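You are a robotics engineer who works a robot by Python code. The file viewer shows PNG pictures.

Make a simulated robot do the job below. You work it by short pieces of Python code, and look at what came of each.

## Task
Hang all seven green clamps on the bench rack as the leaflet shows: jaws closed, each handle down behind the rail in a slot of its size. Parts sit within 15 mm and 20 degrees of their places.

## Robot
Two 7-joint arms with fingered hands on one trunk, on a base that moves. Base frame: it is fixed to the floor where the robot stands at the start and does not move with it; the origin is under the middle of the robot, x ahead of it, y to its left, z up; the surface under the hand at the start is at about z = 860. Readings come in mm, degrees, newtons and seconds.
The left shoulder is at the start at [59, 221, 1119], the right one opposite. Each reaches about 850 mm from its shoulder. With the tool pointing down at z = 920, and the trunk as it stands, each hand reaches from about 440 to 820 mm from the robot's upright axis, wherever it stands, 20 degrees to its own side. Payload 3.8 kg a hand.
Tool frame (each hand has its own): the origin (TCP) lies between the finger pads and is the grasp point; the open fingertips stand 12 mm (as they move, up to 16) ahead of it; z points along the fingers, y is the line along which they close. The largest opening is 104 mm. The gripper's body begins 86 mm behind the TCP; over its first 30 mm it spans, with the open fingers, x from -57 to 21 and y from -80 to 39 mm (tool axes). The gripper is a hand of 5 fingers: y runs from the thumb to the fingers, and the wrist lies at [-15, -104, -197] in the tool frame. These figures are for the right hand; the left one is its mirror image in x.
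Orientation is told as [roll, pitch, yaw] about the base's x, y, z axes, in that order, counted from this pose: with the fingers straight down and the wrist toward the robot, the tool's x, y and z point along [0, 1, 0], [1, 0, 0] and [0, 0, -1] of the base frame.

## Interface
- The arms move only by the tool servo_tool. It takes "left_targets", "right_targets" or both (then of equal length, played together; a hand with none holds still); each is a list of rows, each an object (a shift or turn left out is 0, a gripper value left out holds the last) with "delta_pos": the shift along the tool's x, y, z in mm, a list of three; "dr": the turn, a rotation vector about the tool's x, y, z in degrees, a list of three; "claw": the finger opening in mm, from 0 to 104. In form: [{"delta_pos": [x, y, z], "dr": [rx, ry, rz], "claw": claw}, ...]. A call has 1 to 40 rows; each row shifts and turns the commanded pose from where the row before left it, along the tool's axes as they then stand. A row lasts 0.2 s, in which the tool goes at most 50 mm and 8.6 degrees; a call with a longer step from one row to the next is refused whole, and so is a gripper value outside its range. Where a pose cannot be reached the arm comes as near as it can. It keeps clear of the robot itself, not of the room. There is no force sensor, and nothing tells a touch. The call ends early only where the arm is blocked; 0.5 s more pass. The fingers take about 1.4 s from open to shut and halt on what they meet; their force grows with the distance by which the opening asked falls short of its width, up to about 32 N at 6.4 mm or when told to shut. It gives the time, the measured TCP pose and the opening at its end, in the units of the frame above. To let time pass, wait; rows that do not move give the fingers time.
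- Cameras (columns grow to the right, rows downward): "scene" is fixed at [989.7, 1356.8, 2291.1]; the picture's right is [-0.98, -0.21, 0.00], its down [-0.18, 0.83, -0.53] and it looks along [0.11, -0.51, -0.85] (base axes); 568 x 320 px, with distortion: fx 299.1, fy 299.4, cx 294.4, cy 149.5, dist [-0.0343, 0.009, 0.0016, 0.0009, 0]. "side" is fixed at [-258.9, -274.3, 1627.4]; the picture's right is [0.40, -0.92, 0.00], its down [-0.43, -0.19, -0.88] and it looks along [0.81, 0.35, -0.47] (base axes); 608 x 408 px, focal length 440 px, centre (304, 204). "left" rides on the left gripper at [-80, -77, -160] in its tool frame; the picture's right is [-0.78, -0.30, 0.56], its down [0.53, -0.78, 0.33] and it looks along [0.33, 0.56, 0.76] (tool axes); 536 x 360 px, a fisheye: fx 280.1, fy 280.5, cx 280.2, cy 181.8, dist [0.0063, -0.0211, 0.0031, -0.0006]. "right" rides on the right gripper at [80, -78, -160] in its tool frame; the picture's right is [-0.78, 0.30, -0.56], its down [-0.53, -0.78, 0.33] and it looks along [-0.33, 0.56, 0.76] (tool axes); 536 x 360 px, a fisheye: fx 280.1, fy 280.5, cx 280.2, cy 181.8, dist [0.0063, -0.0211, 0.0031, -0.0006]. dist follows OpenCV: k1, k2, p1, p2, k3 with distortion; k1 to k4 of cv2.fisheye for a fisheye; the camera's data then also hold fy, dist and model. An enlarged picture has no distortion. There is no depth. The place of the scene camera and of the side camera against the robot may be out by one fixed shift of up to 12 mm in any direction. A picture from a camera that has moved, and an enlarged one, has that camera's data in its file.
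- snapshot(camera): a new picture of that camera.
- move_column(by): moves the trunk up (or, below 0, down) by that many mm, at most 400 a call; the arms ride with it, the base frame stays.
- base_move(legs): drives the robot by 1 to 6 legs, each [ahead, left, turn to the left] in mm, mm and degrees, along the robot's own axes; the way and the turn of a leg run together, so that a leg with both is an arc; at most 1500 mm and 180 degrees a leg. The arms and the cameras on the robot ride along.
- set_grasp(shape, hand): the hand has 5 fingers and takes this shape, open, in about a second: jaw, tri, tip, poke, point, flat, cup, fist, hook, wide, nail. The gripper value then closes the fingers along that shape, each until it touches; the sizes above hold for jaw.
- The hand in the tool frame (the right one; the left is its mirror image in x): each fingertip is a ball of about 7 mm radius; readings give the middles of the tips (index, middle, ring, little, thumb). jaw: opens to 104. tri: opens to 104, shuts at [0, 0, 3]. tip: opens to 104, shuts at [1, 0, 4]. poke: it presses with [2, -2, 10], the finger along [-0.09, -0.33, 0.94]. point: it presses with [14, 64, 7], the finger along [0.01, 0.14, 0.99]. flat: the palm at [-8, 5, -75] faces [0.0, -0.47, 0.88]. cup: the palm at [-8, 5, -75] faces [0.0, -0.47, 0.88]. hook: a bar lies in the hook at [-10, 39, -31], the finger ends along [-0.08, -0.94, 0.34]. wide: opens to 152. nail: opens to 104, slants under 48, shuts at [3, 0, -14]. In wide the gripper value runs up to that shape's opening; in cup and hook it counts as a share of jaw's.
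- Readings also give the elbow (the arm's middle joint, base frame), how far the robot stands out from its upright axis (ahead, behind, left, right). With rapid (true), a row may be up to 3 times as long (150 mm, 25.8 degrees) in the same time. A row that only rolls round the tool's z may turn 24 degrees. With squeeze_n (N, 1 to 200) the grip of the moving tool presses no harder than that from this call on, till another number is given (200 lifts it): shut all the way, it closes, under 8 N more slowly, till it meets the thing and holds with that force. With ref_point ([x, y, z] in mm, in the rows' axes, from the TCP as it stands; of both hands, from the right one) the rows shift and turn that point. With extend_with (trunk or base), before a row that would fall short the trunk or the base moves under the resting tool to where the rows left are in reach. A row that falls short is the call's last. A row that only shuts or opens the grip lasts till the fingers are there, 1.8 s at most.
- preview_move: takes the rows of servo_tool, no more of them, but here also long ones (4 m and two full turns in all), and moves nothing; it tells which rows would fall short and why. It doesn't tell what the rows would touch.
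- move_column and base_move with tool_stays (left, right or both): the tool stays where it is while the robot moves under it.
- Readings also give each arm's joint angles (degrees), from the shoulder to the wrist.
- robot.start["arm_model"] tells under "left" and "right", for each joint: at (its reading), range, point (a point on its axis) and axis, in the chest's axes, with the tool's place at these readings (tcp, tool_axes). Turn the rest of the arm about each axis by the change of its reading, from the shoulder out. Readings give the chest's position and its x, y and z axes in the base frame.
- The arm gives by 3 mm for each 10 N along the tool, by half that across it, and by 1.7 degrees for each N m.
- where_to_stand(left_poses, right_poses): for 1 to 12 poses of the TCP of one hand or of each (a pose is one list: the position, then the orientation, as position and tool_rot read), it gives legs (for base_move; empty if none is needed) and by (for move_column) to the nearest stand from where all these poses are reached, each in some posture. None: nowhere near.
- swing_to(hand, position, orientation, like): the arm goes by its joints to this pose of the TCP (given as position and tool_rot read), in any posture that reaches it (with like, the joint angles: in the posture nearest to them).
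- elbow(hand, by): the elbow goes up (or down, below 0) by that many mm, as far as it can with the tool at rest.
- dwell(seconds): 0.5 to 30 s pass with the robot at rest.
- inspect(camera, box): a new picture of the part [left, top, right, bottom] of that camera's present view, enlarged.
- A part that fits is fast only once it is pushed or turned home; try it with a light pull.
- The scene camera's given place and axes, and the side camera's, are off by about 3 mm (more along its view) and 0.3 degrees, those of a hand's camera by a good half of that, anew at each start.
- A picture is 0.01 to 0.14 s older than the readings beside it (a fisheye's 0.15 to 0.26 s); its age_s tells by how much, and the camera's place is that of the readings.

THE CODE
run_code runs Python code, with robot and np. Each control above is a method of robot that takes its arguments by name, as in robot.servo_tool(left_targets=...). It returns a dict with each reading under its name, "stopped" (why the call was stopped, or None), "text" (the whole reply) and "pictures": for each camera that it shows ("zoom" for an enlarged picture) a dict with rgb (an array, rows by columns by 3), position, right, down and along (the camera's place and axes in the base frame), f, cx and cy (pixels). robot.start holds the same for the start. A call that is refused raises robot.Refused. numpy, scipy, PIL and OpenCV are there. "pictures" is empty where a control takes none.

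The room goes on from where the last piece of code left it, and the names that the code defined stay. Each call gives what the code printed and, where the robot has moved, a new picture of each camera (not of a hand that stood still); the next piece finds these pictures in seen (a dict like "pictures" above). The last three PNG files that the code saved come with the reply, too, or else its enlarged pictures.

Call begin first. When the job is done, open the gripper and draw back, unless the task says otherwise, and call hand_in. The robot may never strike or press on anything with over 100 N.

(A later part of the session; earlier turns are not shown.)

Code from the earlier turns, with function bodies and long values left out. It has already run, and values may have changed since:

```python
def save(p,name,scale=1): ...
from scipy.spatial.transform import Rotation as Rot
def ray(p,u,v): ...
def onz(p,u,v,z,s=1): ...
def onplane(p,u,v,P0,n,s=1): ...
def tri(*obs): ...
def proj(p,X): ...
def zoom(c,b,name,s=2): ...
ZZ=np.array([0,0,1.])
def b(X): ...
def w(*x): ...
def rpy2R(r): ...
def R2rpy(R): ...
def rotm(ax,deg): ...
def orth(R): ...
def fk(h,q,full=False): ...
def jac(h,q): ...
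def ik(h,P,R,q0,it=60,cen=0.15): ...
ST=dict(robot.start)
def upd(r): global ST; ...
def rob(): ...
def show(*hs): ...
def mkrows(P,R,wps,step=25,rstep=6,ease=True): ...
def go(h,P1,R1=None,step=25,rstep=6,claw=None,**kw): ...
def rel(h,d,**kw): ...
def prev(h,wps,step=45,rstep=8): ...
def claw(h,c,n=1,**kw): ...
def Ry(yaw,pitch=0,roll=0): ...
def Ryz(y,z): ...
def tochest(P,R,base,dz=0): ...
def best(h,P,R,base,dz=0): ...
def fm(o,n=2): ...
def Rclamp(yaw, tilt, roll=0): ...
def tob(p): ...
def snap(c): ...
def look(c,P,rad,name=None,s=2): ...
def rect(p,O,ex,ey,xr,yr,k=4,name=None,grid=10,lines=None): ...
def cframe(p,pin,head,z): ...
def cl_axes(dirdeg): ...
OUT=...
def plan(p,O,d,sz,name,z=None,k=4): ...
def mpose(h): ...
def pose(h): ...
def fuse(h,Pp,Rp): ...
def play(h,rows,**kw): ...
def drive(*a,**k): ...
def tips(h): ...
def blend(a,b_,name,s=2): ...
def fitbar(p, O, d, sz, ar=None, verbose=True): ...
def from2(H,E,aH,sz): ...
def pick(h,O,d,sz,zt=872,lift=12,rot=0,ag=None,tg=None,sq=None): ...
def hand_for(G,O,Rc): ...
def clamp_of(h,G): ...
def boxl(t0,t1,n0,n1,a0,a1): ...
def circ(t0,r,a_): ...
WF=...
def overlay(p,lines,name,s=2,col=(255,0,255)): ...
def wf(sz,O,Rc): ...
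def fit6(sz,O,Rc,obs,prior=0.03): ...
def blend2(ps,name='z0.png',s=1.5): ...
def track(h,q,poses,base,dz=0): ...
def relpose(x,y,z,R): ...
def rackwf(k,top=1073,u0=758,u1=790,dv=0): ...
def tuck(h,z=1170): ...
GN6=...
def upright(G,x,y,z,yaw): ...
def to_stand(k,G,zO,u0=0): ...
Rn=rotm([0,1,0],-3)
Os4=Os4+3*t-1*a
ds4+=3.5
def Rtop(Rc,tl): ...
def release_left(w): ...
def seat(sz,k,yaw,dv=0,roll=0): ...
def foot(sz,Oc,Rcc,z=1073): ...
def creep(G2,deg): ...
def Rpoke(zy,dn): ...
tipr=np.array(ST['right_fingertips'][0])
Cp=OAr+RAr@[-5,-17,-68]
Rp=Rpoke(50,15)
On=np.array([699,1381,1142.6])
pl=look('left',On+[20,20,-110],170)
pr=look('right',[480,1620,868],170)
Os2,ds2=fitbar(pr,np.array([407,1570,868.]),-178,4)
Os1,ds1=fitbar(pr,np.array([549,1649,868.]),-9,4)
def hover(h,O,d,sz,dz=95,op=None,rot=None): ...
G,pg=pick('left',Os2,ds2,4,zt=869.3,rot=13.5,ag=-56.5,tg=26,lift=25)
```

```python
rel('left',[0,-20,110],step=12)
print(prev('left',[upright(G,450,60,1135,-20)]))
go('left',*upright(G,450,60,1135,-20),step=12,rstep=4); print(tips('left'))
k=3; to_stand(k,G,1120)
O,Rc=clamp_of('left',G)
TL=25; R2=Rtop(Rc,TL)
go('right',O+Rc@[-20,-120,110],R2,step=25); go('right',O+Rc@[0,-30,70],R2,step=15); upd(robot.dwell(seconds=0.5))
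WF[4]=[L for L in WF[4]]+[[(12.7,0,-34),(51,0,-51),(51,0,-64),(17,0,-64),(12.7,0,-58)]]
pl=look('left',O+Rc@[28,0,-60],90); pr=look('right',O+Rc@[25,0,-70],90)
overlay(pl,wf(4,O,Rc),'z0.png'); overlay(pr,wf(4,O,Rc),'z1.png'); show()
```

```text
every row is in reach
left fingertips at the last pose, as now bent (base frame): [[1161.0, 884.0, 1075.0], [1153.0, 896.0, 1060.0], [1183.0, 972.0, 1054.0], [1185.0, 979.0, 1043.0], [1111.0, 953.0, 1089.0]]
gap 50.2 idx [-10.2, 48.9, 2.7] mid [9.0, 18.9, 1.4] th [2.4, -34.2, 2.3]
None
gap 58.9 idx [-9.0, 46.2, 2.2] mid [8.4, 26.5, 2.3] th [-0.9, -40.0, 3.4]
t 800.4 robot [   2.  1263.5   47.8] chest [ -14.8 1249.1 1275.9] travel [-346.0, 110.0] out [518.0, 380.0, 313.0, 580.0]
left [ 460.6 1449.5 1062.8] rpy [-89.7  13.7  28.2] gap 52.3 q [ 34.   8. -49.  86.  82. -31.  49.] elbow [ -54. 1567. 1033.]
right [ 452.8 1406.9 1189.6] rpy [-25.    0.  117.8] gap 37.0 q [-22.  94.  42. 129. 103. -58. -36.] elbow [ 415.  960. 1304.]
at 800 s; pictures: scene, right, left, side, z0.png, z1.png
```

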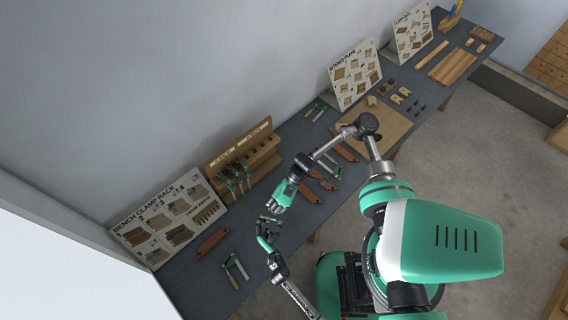

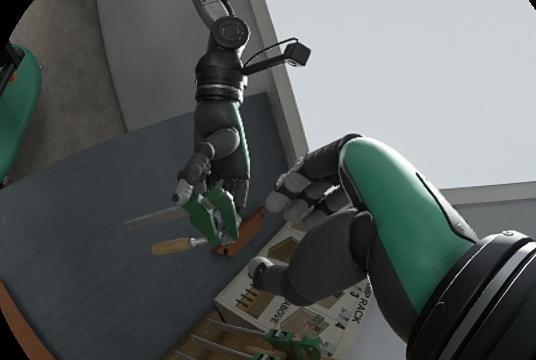

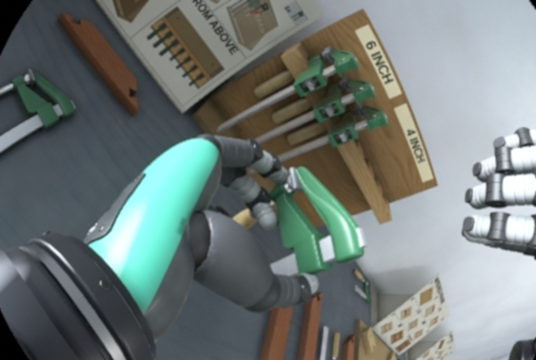

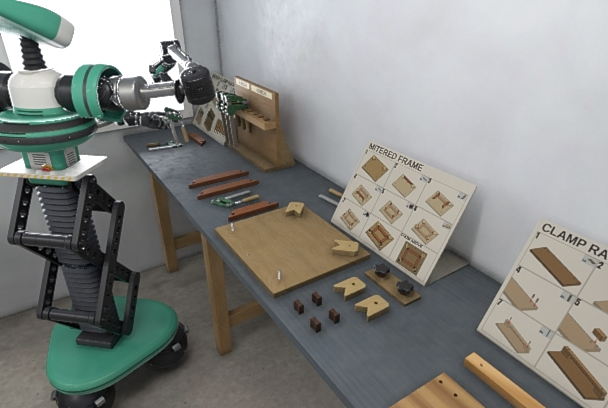

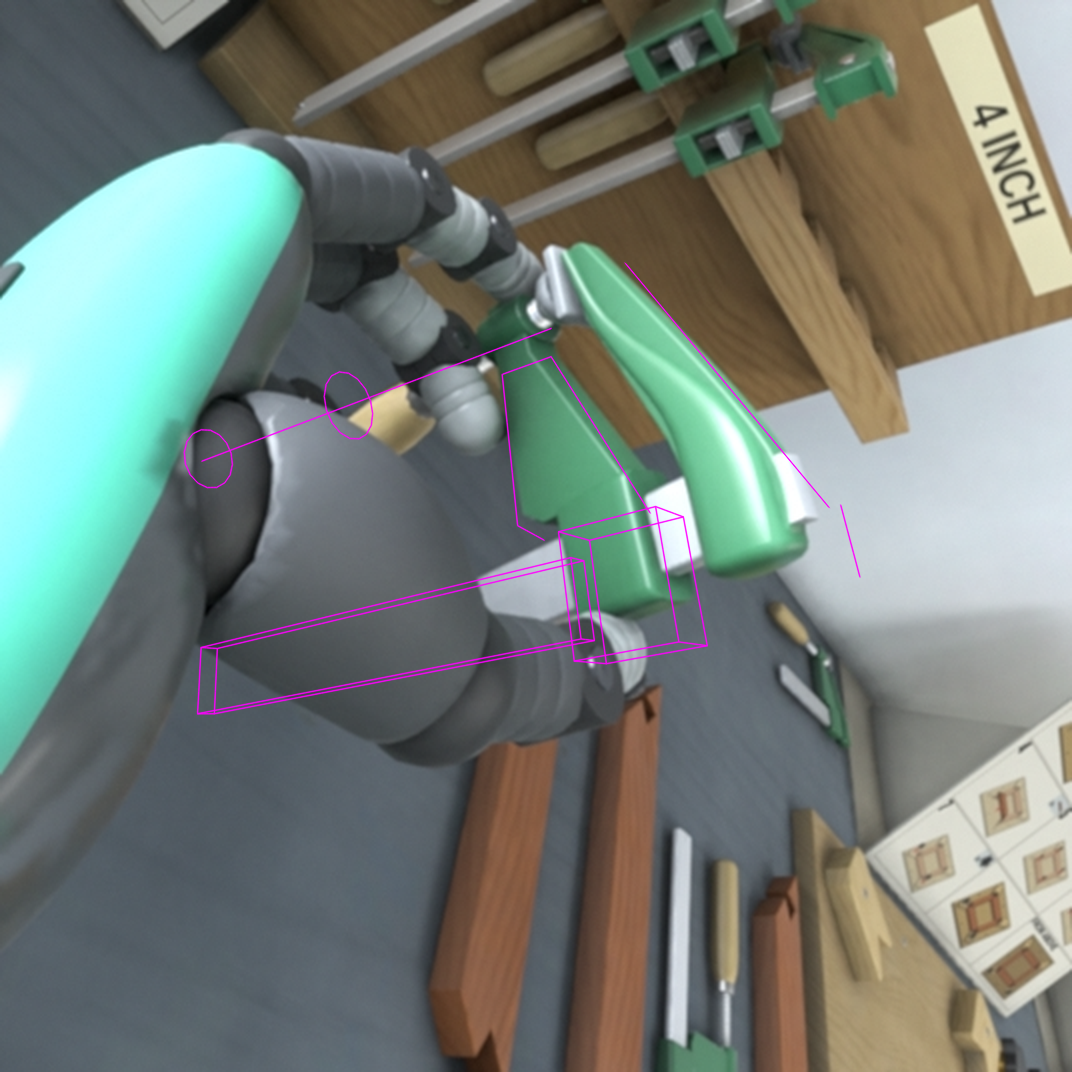

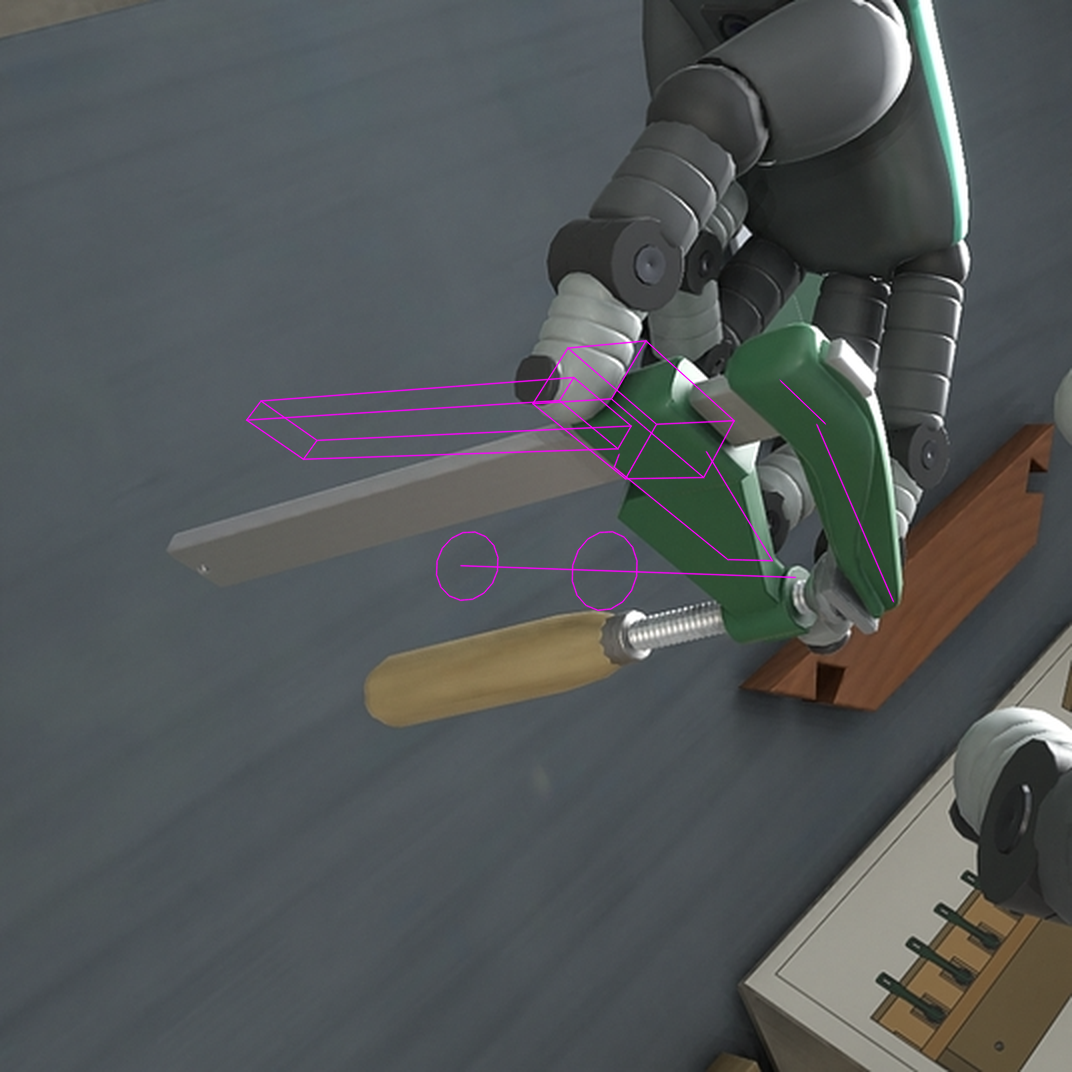

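```python
obs=[(pl,'top',800,487),(pl,'pad',562,283),(pl,'fer',415,402),(pr,'top',851,368),(pr,'pin-',203,569),(pr,'fer',620,638),(pr,'hc',396,691),(pr,'pad',845,592)]
O1,R1=fit6(4,O,Rc,obs,prior=0.01); print(np.degrees(Rot.from_matrix(Rc.T@R1).as_rotvec()))
P,R=pose('left')
for i in (0,1,4): print(i,R1.T@(P+R@ST['left_fingertips'][i]-O1))
overlay(pl,wf(4,O1,R1),'z0.png'); overlay(pr,wf(4,O1,R1),'z1.png')
Gn=(R.T@(O1-P),R.T@R1)
Pn,Rn_=hand_for(Gn,O,Rc); print(Pn-P,R2rpy(Rn_)); print(prev('left',[(Pn,Rn_)]))
```

```text
O [ 441.  1448.7 1117. ] rpy [-16.7   3.8  28.6] res [1.8 1.7 2.7 0.9 0.4 0.5 0.7 1.8]
[-16.6   3.6   1.4]
0 [ 69.6   2.3 -53.4]
1 [ 37.8  10.5 -64.6]
4 [-15.7   1.8 -48.1]
[-6.1 -0.1  3.7] [-72.9   9.6  30.3]
every row is in reach
left fingertips at the last pose, as now bent (base frame): [[1219.0, 956.0, 1066.0], [1189.0, 967.0, 1054.0], [1171.0, 1035.0, 1062.0], [1168.0, 1043.0, 1052.0], [1135.0, 964.0, 1072.0]]
at 800 s; pictures: scene, side, z0.png, z1.png
```

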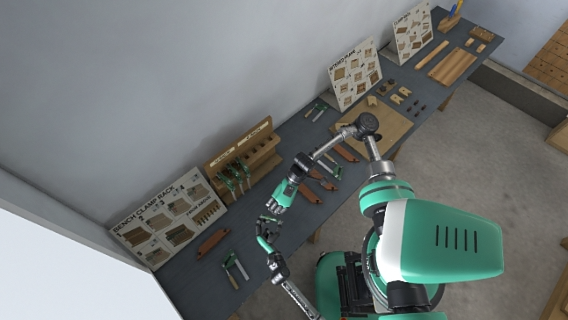

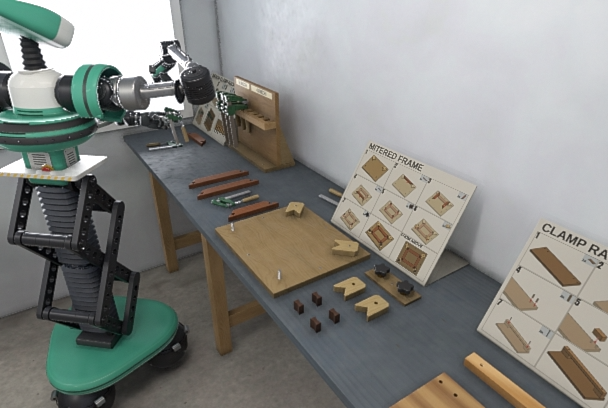

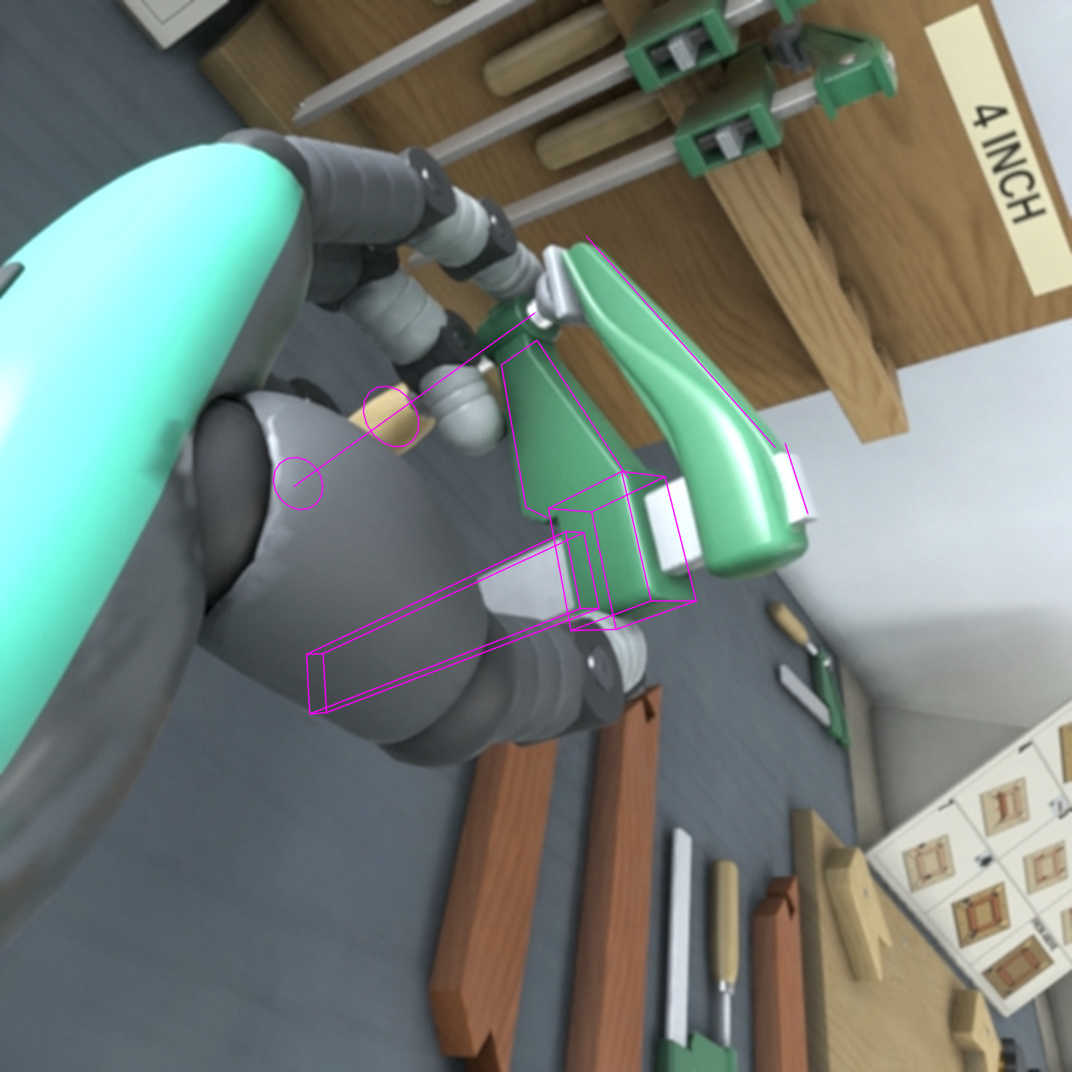

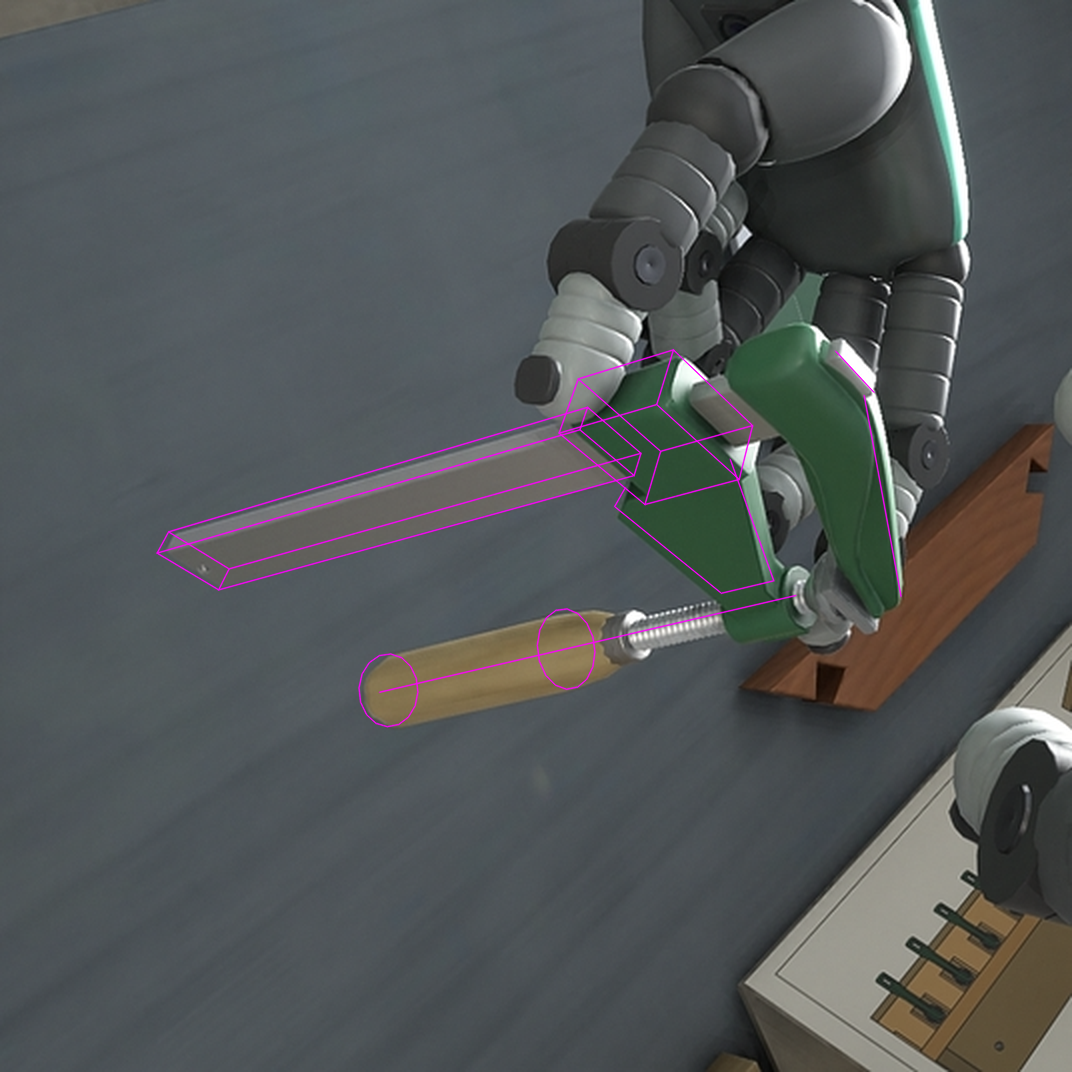

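```python
G=Gn
go('left',Pn,Rn_,step=4,rstep=2.5); print(tips('left'))
O,Rc=clamp_of('left',G); R2=Rtop(Rc,TL); P2=O+Rc@[21.5,0,-48.5]
go('right',P2-72*R2[:,2],R2,step=12); upd(robot.dwell(seconds=0.5)); print(tips('left'))
pl=look('left',O+Rc@[25,0,-40],90); pr=look('right',O+Rc@[25,0,-70],80)
overlay(pl,wf(4,O,Rc),'z0.png'); overlay(pr,wf(4,O,Rc),'z1.png')
```

```text
gap 49.7 idx [-11.0, 47.0, 2.3] mid [9.7, 18.7, -0.2] th [-0.6, -36.4, 3.4]
gap 59.8 idx [-8.3, 46.7, 2.9] mid [9.3, 28.2, 1.8] th [-1.3, -39.2, 2.9]
at 805 s; pictures: scene, right, left, side, z0.png, z1.png
```

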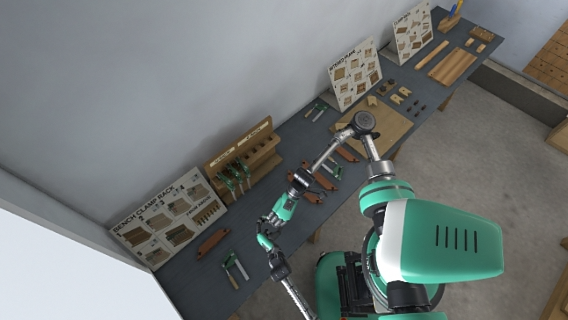

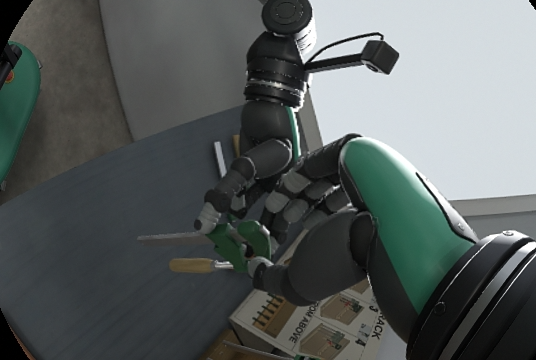

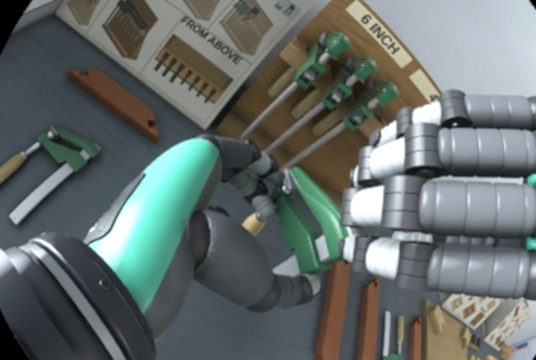

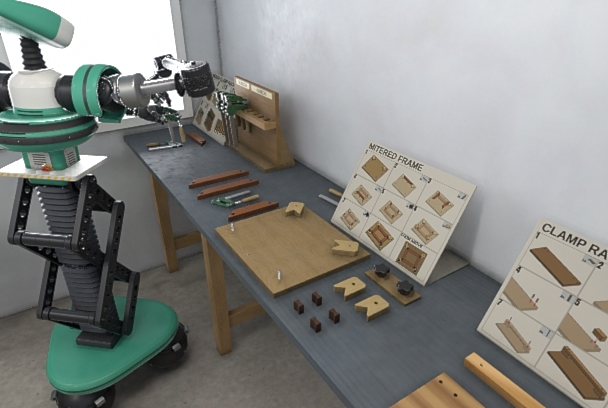

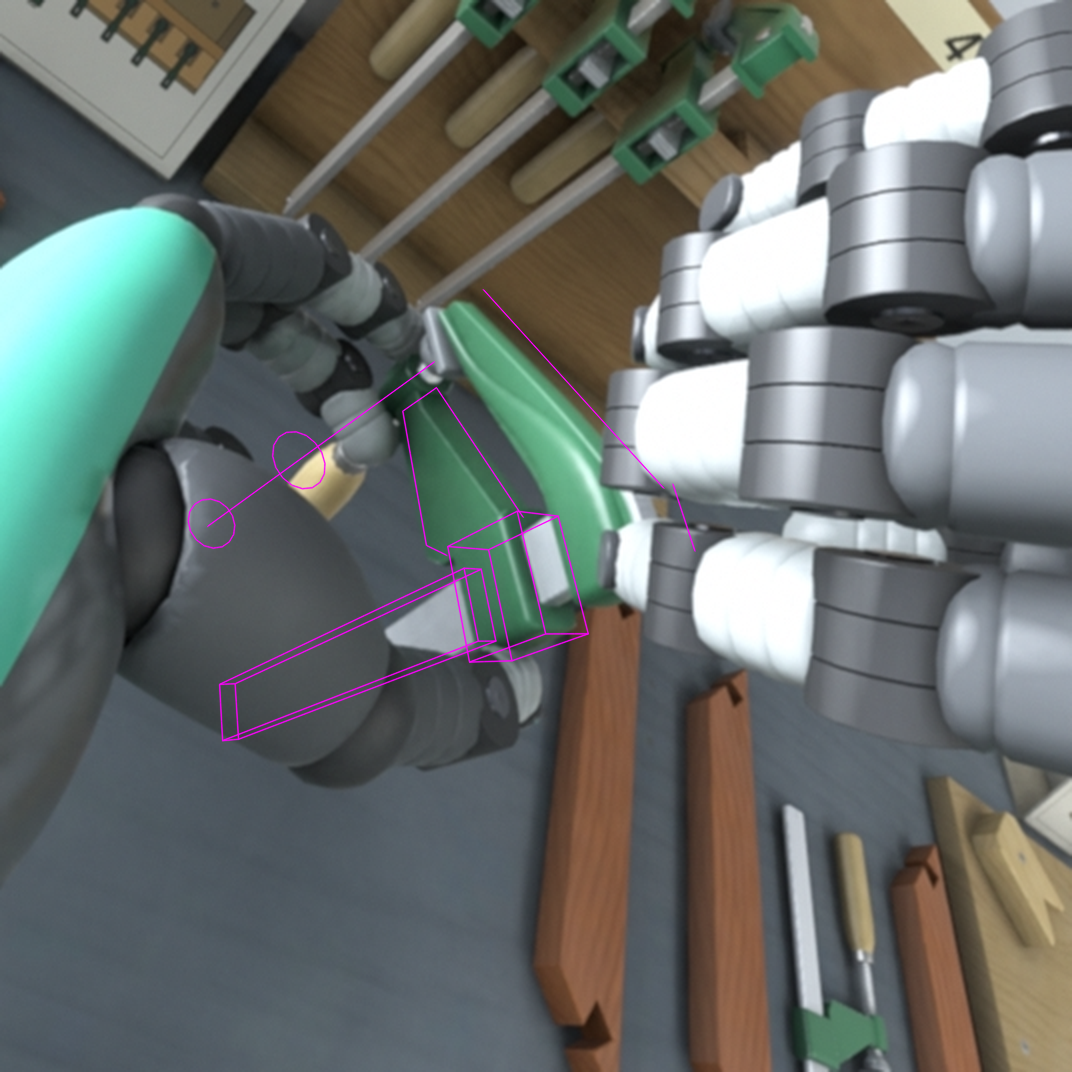

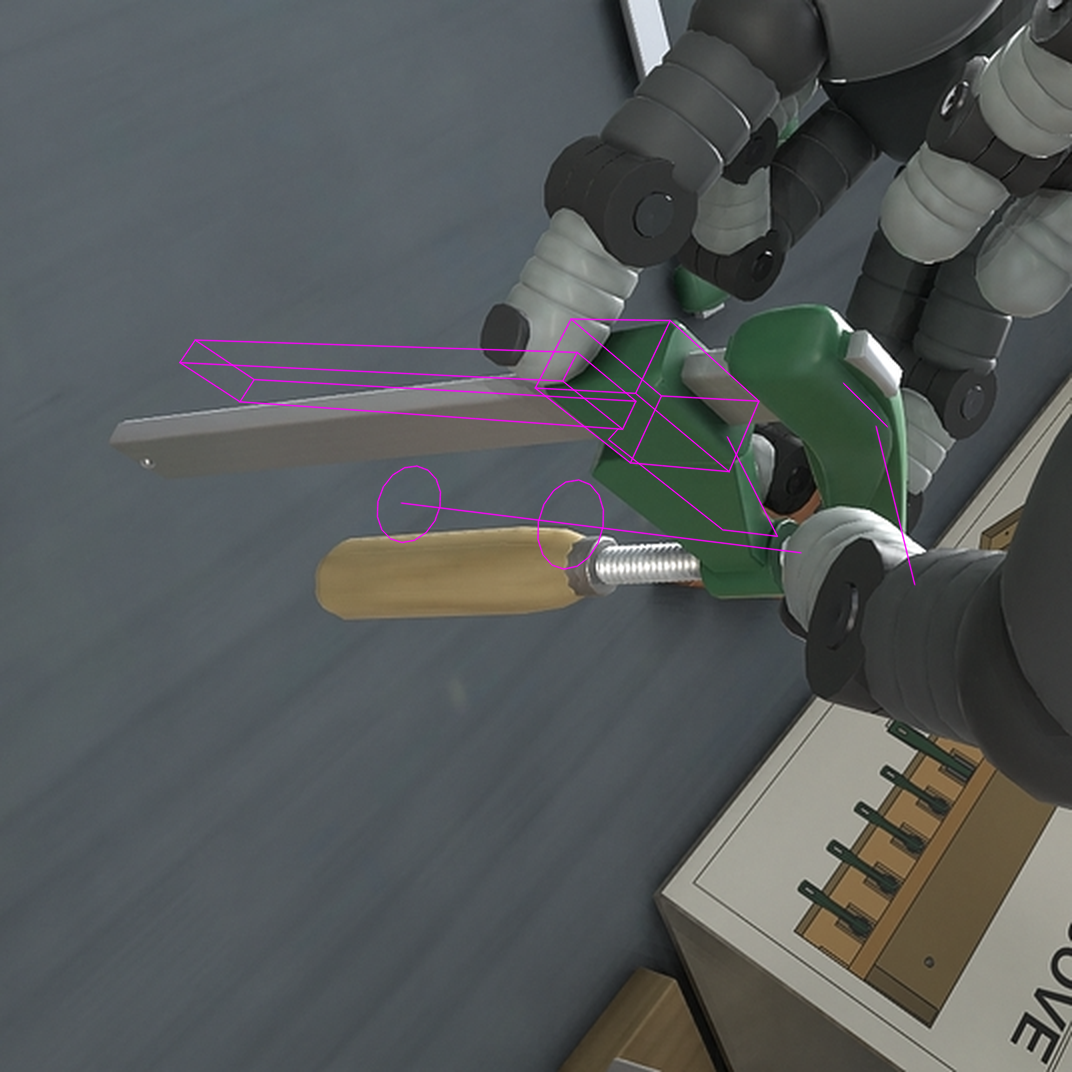

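```python
obs=[(pl,'top',640,505),(pl,'pad',440,340),(pl,'fer',345,465),(pr,'top',873,362),(pr,'pin-',147,462),(pr,'fer',587,566),(pr,'hc',347,578)]
O1,R1=fit6(4,O,Rc,obs,prior=0.01); print(np.degrees(Rot.from_matrix(Rc.T@R1).as_rotvec()))
print('head in nominal',Rc.T@(O1-O),'pinch',Rc.T@(O1+R1@[21.5,0,-48.5]-O))
P2=O1+R1@[21.5,0,-48.5]; nh=(Rc.T@(O1-O))[1]
claw('right',44,n=2)
go('right',P2-62*R2[:,2]+Rc@[0,nh*0.8,0],R2,step=8); go('right',P2-30*R2[:,2]+Rc@[0,nh*0.6,0],R2,step=6); print(tips('left')); go('right',P2,R2,step=5); print(pose('right')[0]-P2,tips('left'))
pl=look('left',O+Rc@[25,0,-40],80); pr=look('right',O+Rc@[25,0,-60],80)
overlay(pl,wf(4,O1,R1),'z0.png'); overlay(pr,wf(4,O1,R1),'z1.png')
```

```text
O [ 437.1 1441.7 1118.1] rpy [-10.3   3.1  28.8] res [0.6 1.6 2.8 0.5 0.8 1.  0.7]
[-10.2   2.9   1.3]
head in nominal [ 2.4  8.1 -2. ] pinch [ 21.5  -0.1 -50.8]
gap 54.8 idx [-9.3, 34.9, 4.1] mid [8.9, 34.7, 4.3] th [1.0, -35.4, 3.2]
[-0.1 -0.1  0.5] gap 54.8 idx [-9.3, 34.9, 4.1] mid [8.9, 34.7, 4.3] th [1.0, -35.4, 3.2]
at 812 s; pictures: scene, right, left, side, z0.png, z1.png
```

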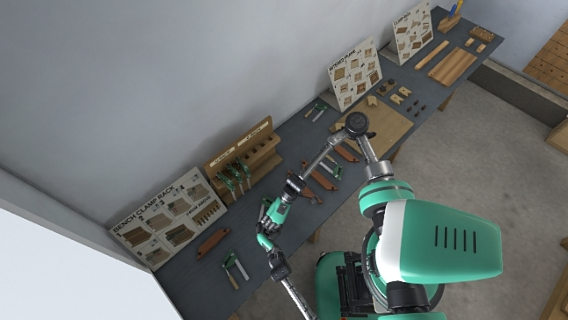

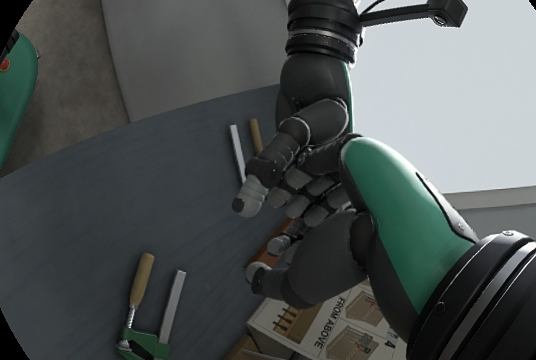

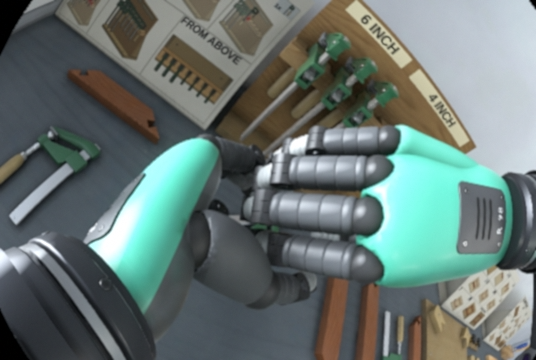

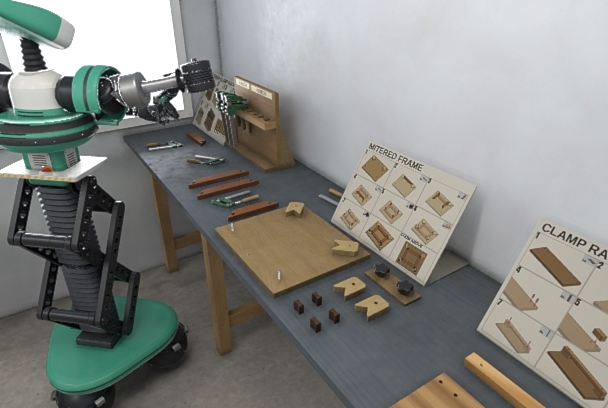

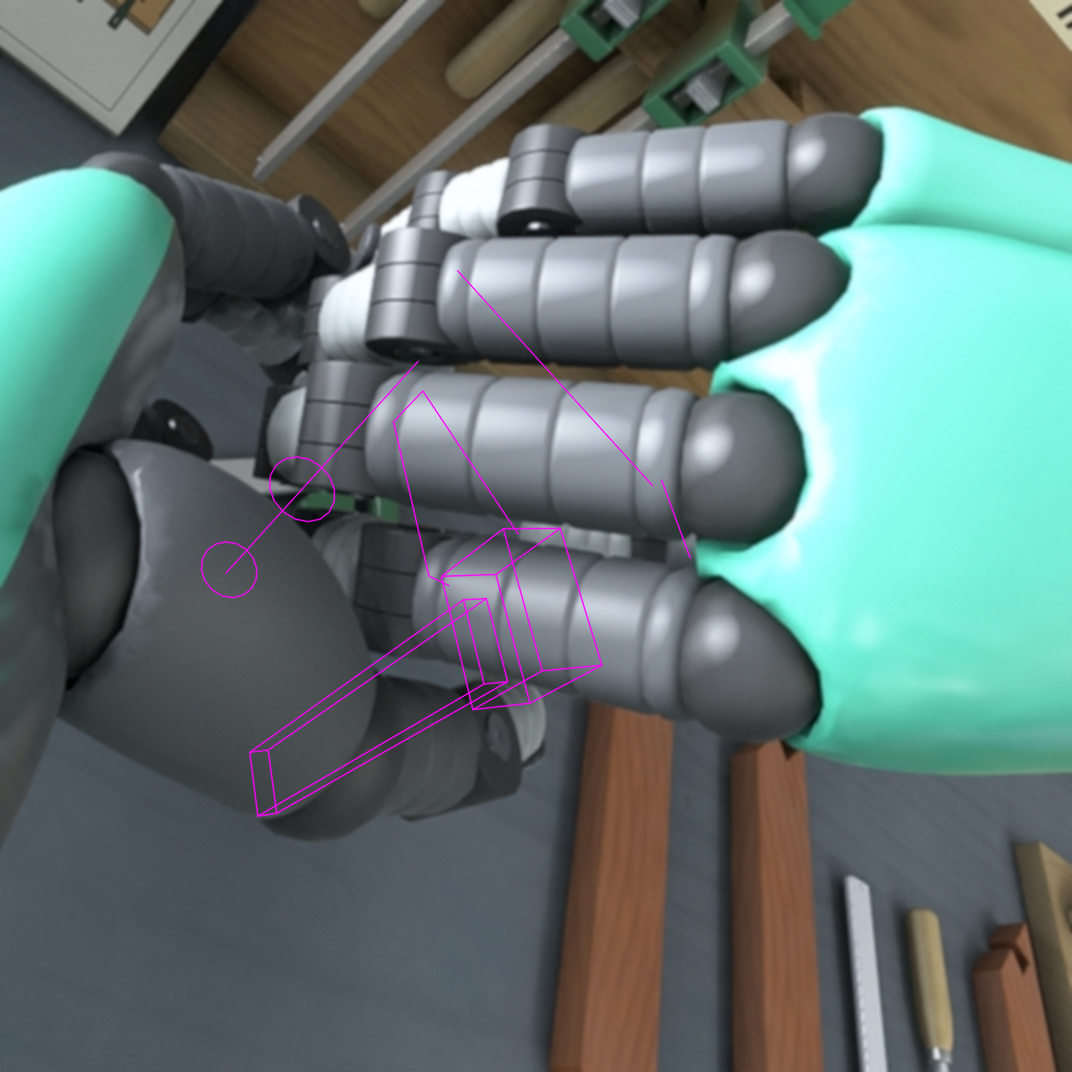

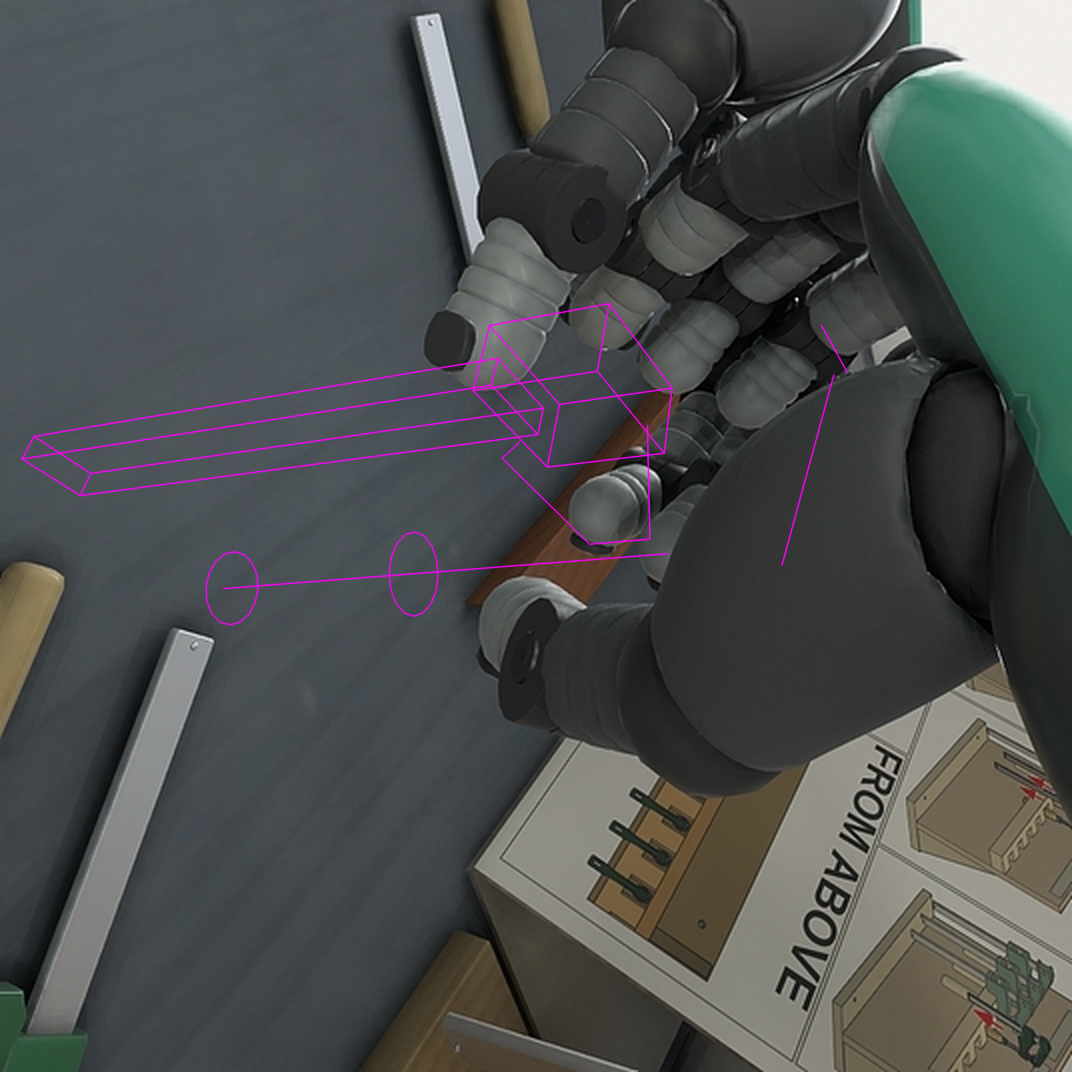

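```python
rel('right',-80*R2[:,2],step=12)
rel('left',100*Rc[:,1],step=15); claw('left',86,n=1)
rel('right',[0,-80,20],step=20); upd(robot.dwell(seconds=0.5))
pr=look('right',[520,1380,868],200,'z1.png'); rect(pr,[0,0,868],[0,-1,0],[1,0,0],(-1560,-1200),(360,720),k=2.8,name='z0.png',grid=10)
```

```text
at 819 s; pictures: scene, right, left, side, z1.png, z0.png
```

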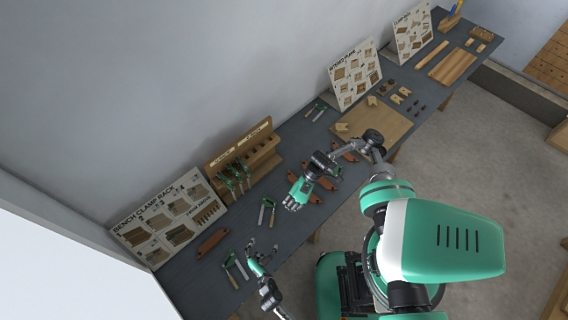

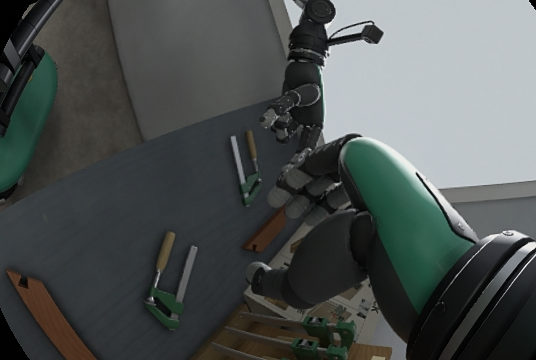

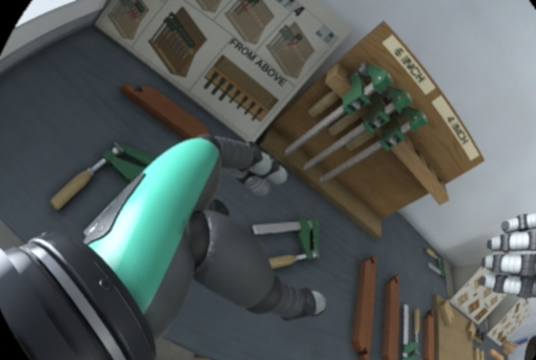

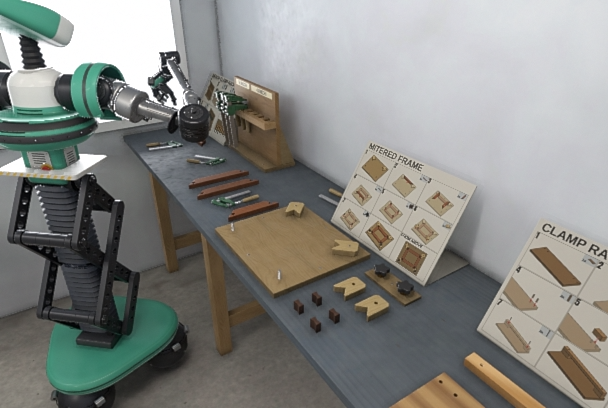

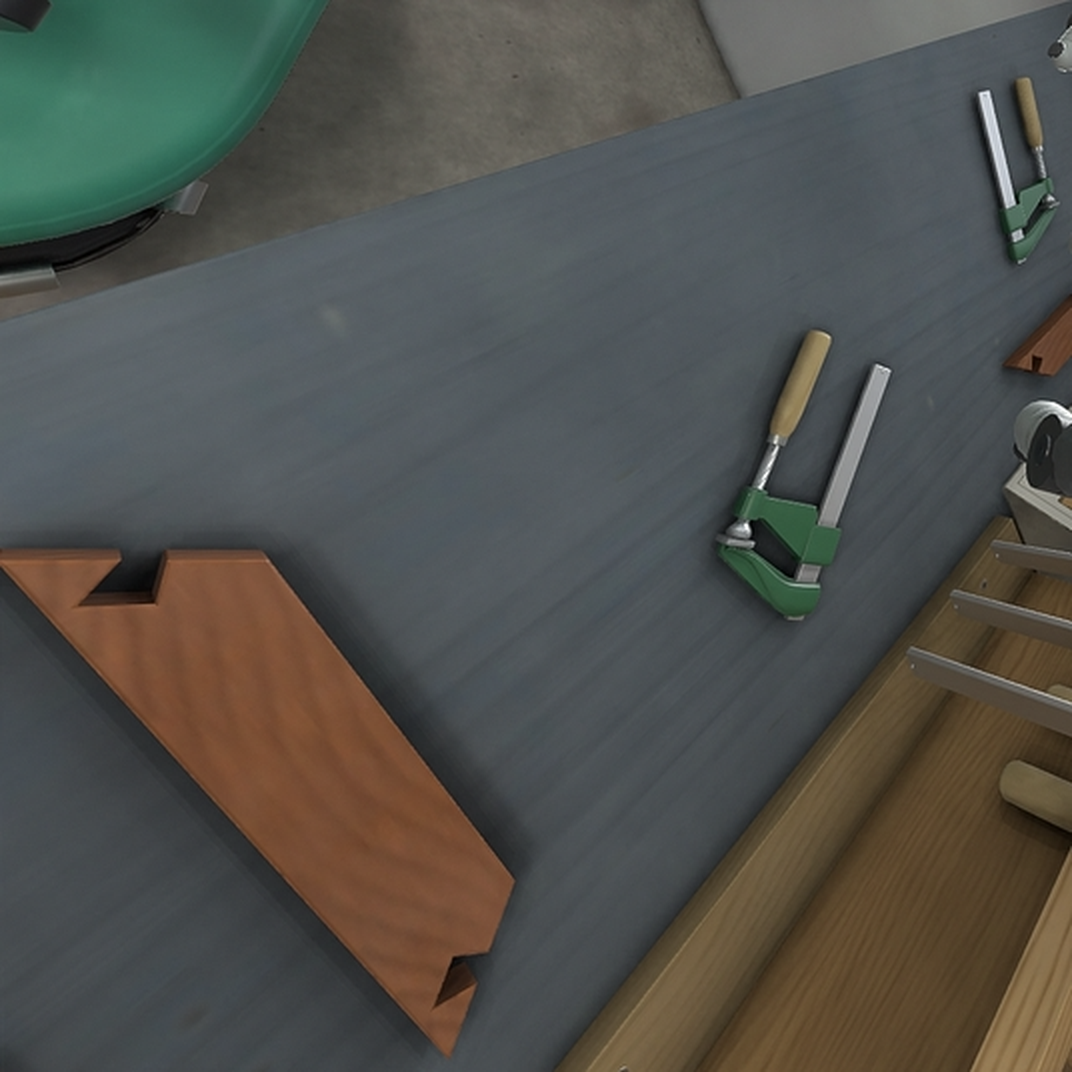

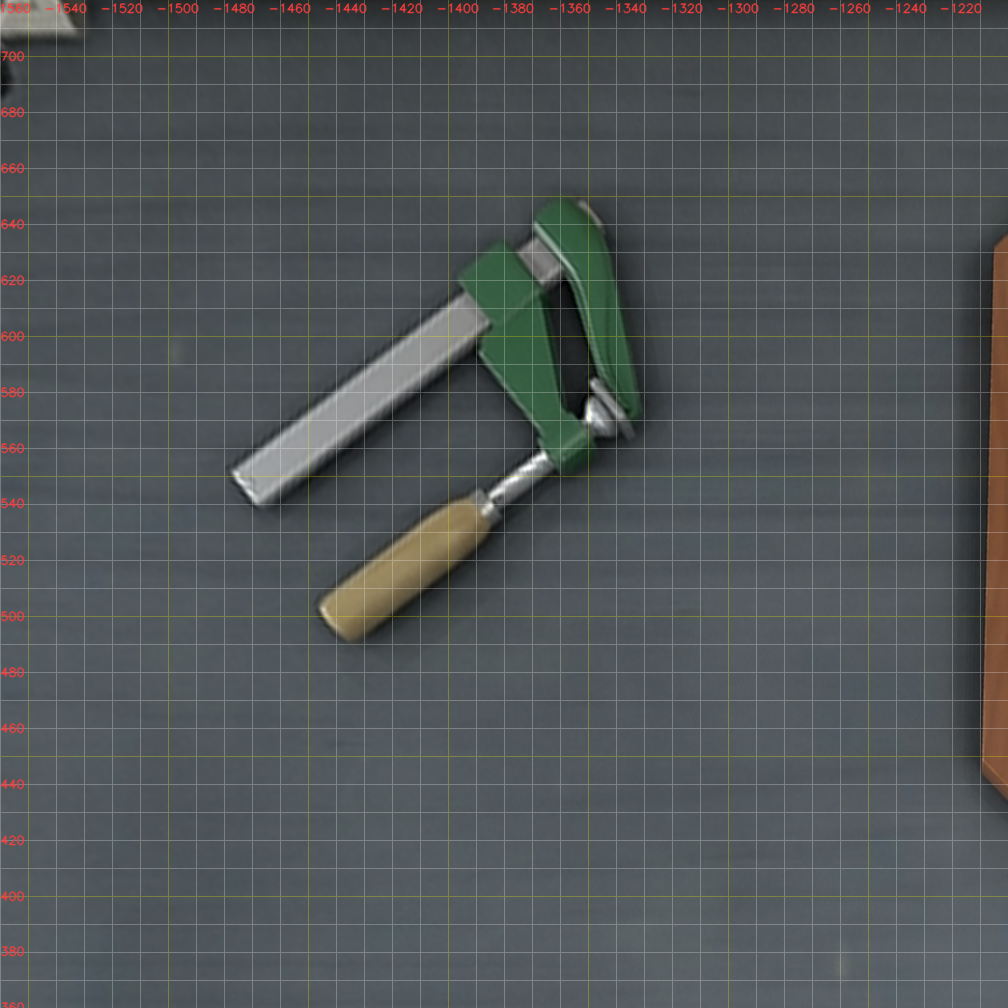

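```python
go('right',*relpose(400,-330,1250,Ry(60,-10)),step=30)
go('left',*upright(GN6,450,20,1200,-20),step=25)
r=drive(20,930,10,turn_first=True); print(rob())
tuck('left',1130)
upd(robot.set_grasp(shape='tip',hand='left')); claw('left',86,n=2); print(ST['left_fingertips'],ST['left_finger_gap'])
claw('left',72,n=2); print(ST['left_fingertips'],ST['left_finger_gap'])
p=hover('left',Os4,ds4,4,rot=11); print(ST['left_fingertips'])
def piv(E,yaw,th,dz=1.0):
    Rr=Rclamp(yaw,90-th); return np.array([E[0],E[1],859.5+dz])-Rr@[57.5,-7.5,-161],Rr
t,a=cl_axes(ds4); E=Os4+57.5*t-161*a; print(E)
Oh,Rh=piv(E,-15,55); print(Oh)
bs=tuple(rob())
print('R',best('right',Oh+Rh@[22,0,-49],Rtop(Rh,25),bs))
PG=Os4-52*a+27*t; PG[2]=869; RG=Ryz(rotm(ZZ,11)@t,-ZZ); Rc0=np.stack([t,ZZ,a],1); Gt=(RG.T@(Os4-PG),RG.T@Rc0)
print('L',best('left',*hand_for(Gt,Oh,Rh),bs)); show()
```

```text
[ 18.  928.6  10.2]
[[0.2, 49.6, 3.6], [8.7, -2.8, -47.1], [25.5, -7.4, -55.0], [36.1, -8.3, -62.0], [0.6, -50.9, 2.7]] 86.2
[[-0.1, 42.0, 3.6], [9.4, -4.1, -46.7], [24.9, -6.7, -56.8], [36.1, -8.3, -62.0], [0.2, -42.8, 2.3]] 71.8
[[-0.2, 50.1, 4.3], [9.5, -2.6, -46.9], [24.9, -6.7, -56.8], [36.1, -8.3, -62.0], [0.2, -51.3, 3.0]]
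[594.  952.9 867.7]
[516.1 884.5 996.7]
R [(np.float64(38.45766092038194), array([ 30.6,  59. , -60.7, 105.5, -54.8,   1.5,  91.4])), (np.float64(38.45521883776665), array([ 33.2,  59.7, -64. , 105.5,  12. ,   0.9,  25.7])), (np.float64(38.44840497130228), array([ 35.9,  60.3, -67.3, 105.6,  61.7,   1.8, -22.9])), (np.float64(38.435277634090426), array([ -2.1,  16.2,  -4.1, 105.6,  69.9, -45.3, -74.4])), (np.float64(31.92437935203107), array([  -2.3,    8.9,    0.7,  105.5, -113.7,   51.4,  102.3])), (np.float64(6.387862940468324), array([  33.5,   59.8,  -64.4,  105.6, -157.6,   -0.9, -164.5]))]
L [(np.float64(44.48851021202333), array([ 61.6,  21.5, -85.4,  71.1, 104.8, -27. ,  30.3])), (np.float64(24.407250406850665), array([  50.6,   19. ,  -67.9,   71.1,  -91.5,   36.5, -147.6])), (np.float64(24.264086207863524), array([ 30.6,   1.3, -28.9,  71.1,  57.6, -59.2,  23.2])), (np.float64(9.14426023676117), array([  92.7,    9.3, -137.9,   71.1, -134.1,  -17.6,  -48.7]))]
t 840.4 robot [ 17.9 928.8  10.2] chest [  -1.9  925.8 1279.1] travel [-350.0, 107.0] out [536.0, 376.0, 376.0, 571.0]
left [488.4 982.8 964.1] rpy [  0.    0.  -78.3] gap 86.5 q [ 52.  20. -54.  84.  74. -74. -42.] elbow [ 209. 1270. 1111.]
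right [ 472.1  674.1 1249.8] rpy [-0.2 -9.8 70.3] gap 43.7 q [-13.  92.  39. 104. 129. -77. -41.] elbow [ 155.  434. 1300.]
at 840 s; pictures: scene, right, left, side, z2.png
```

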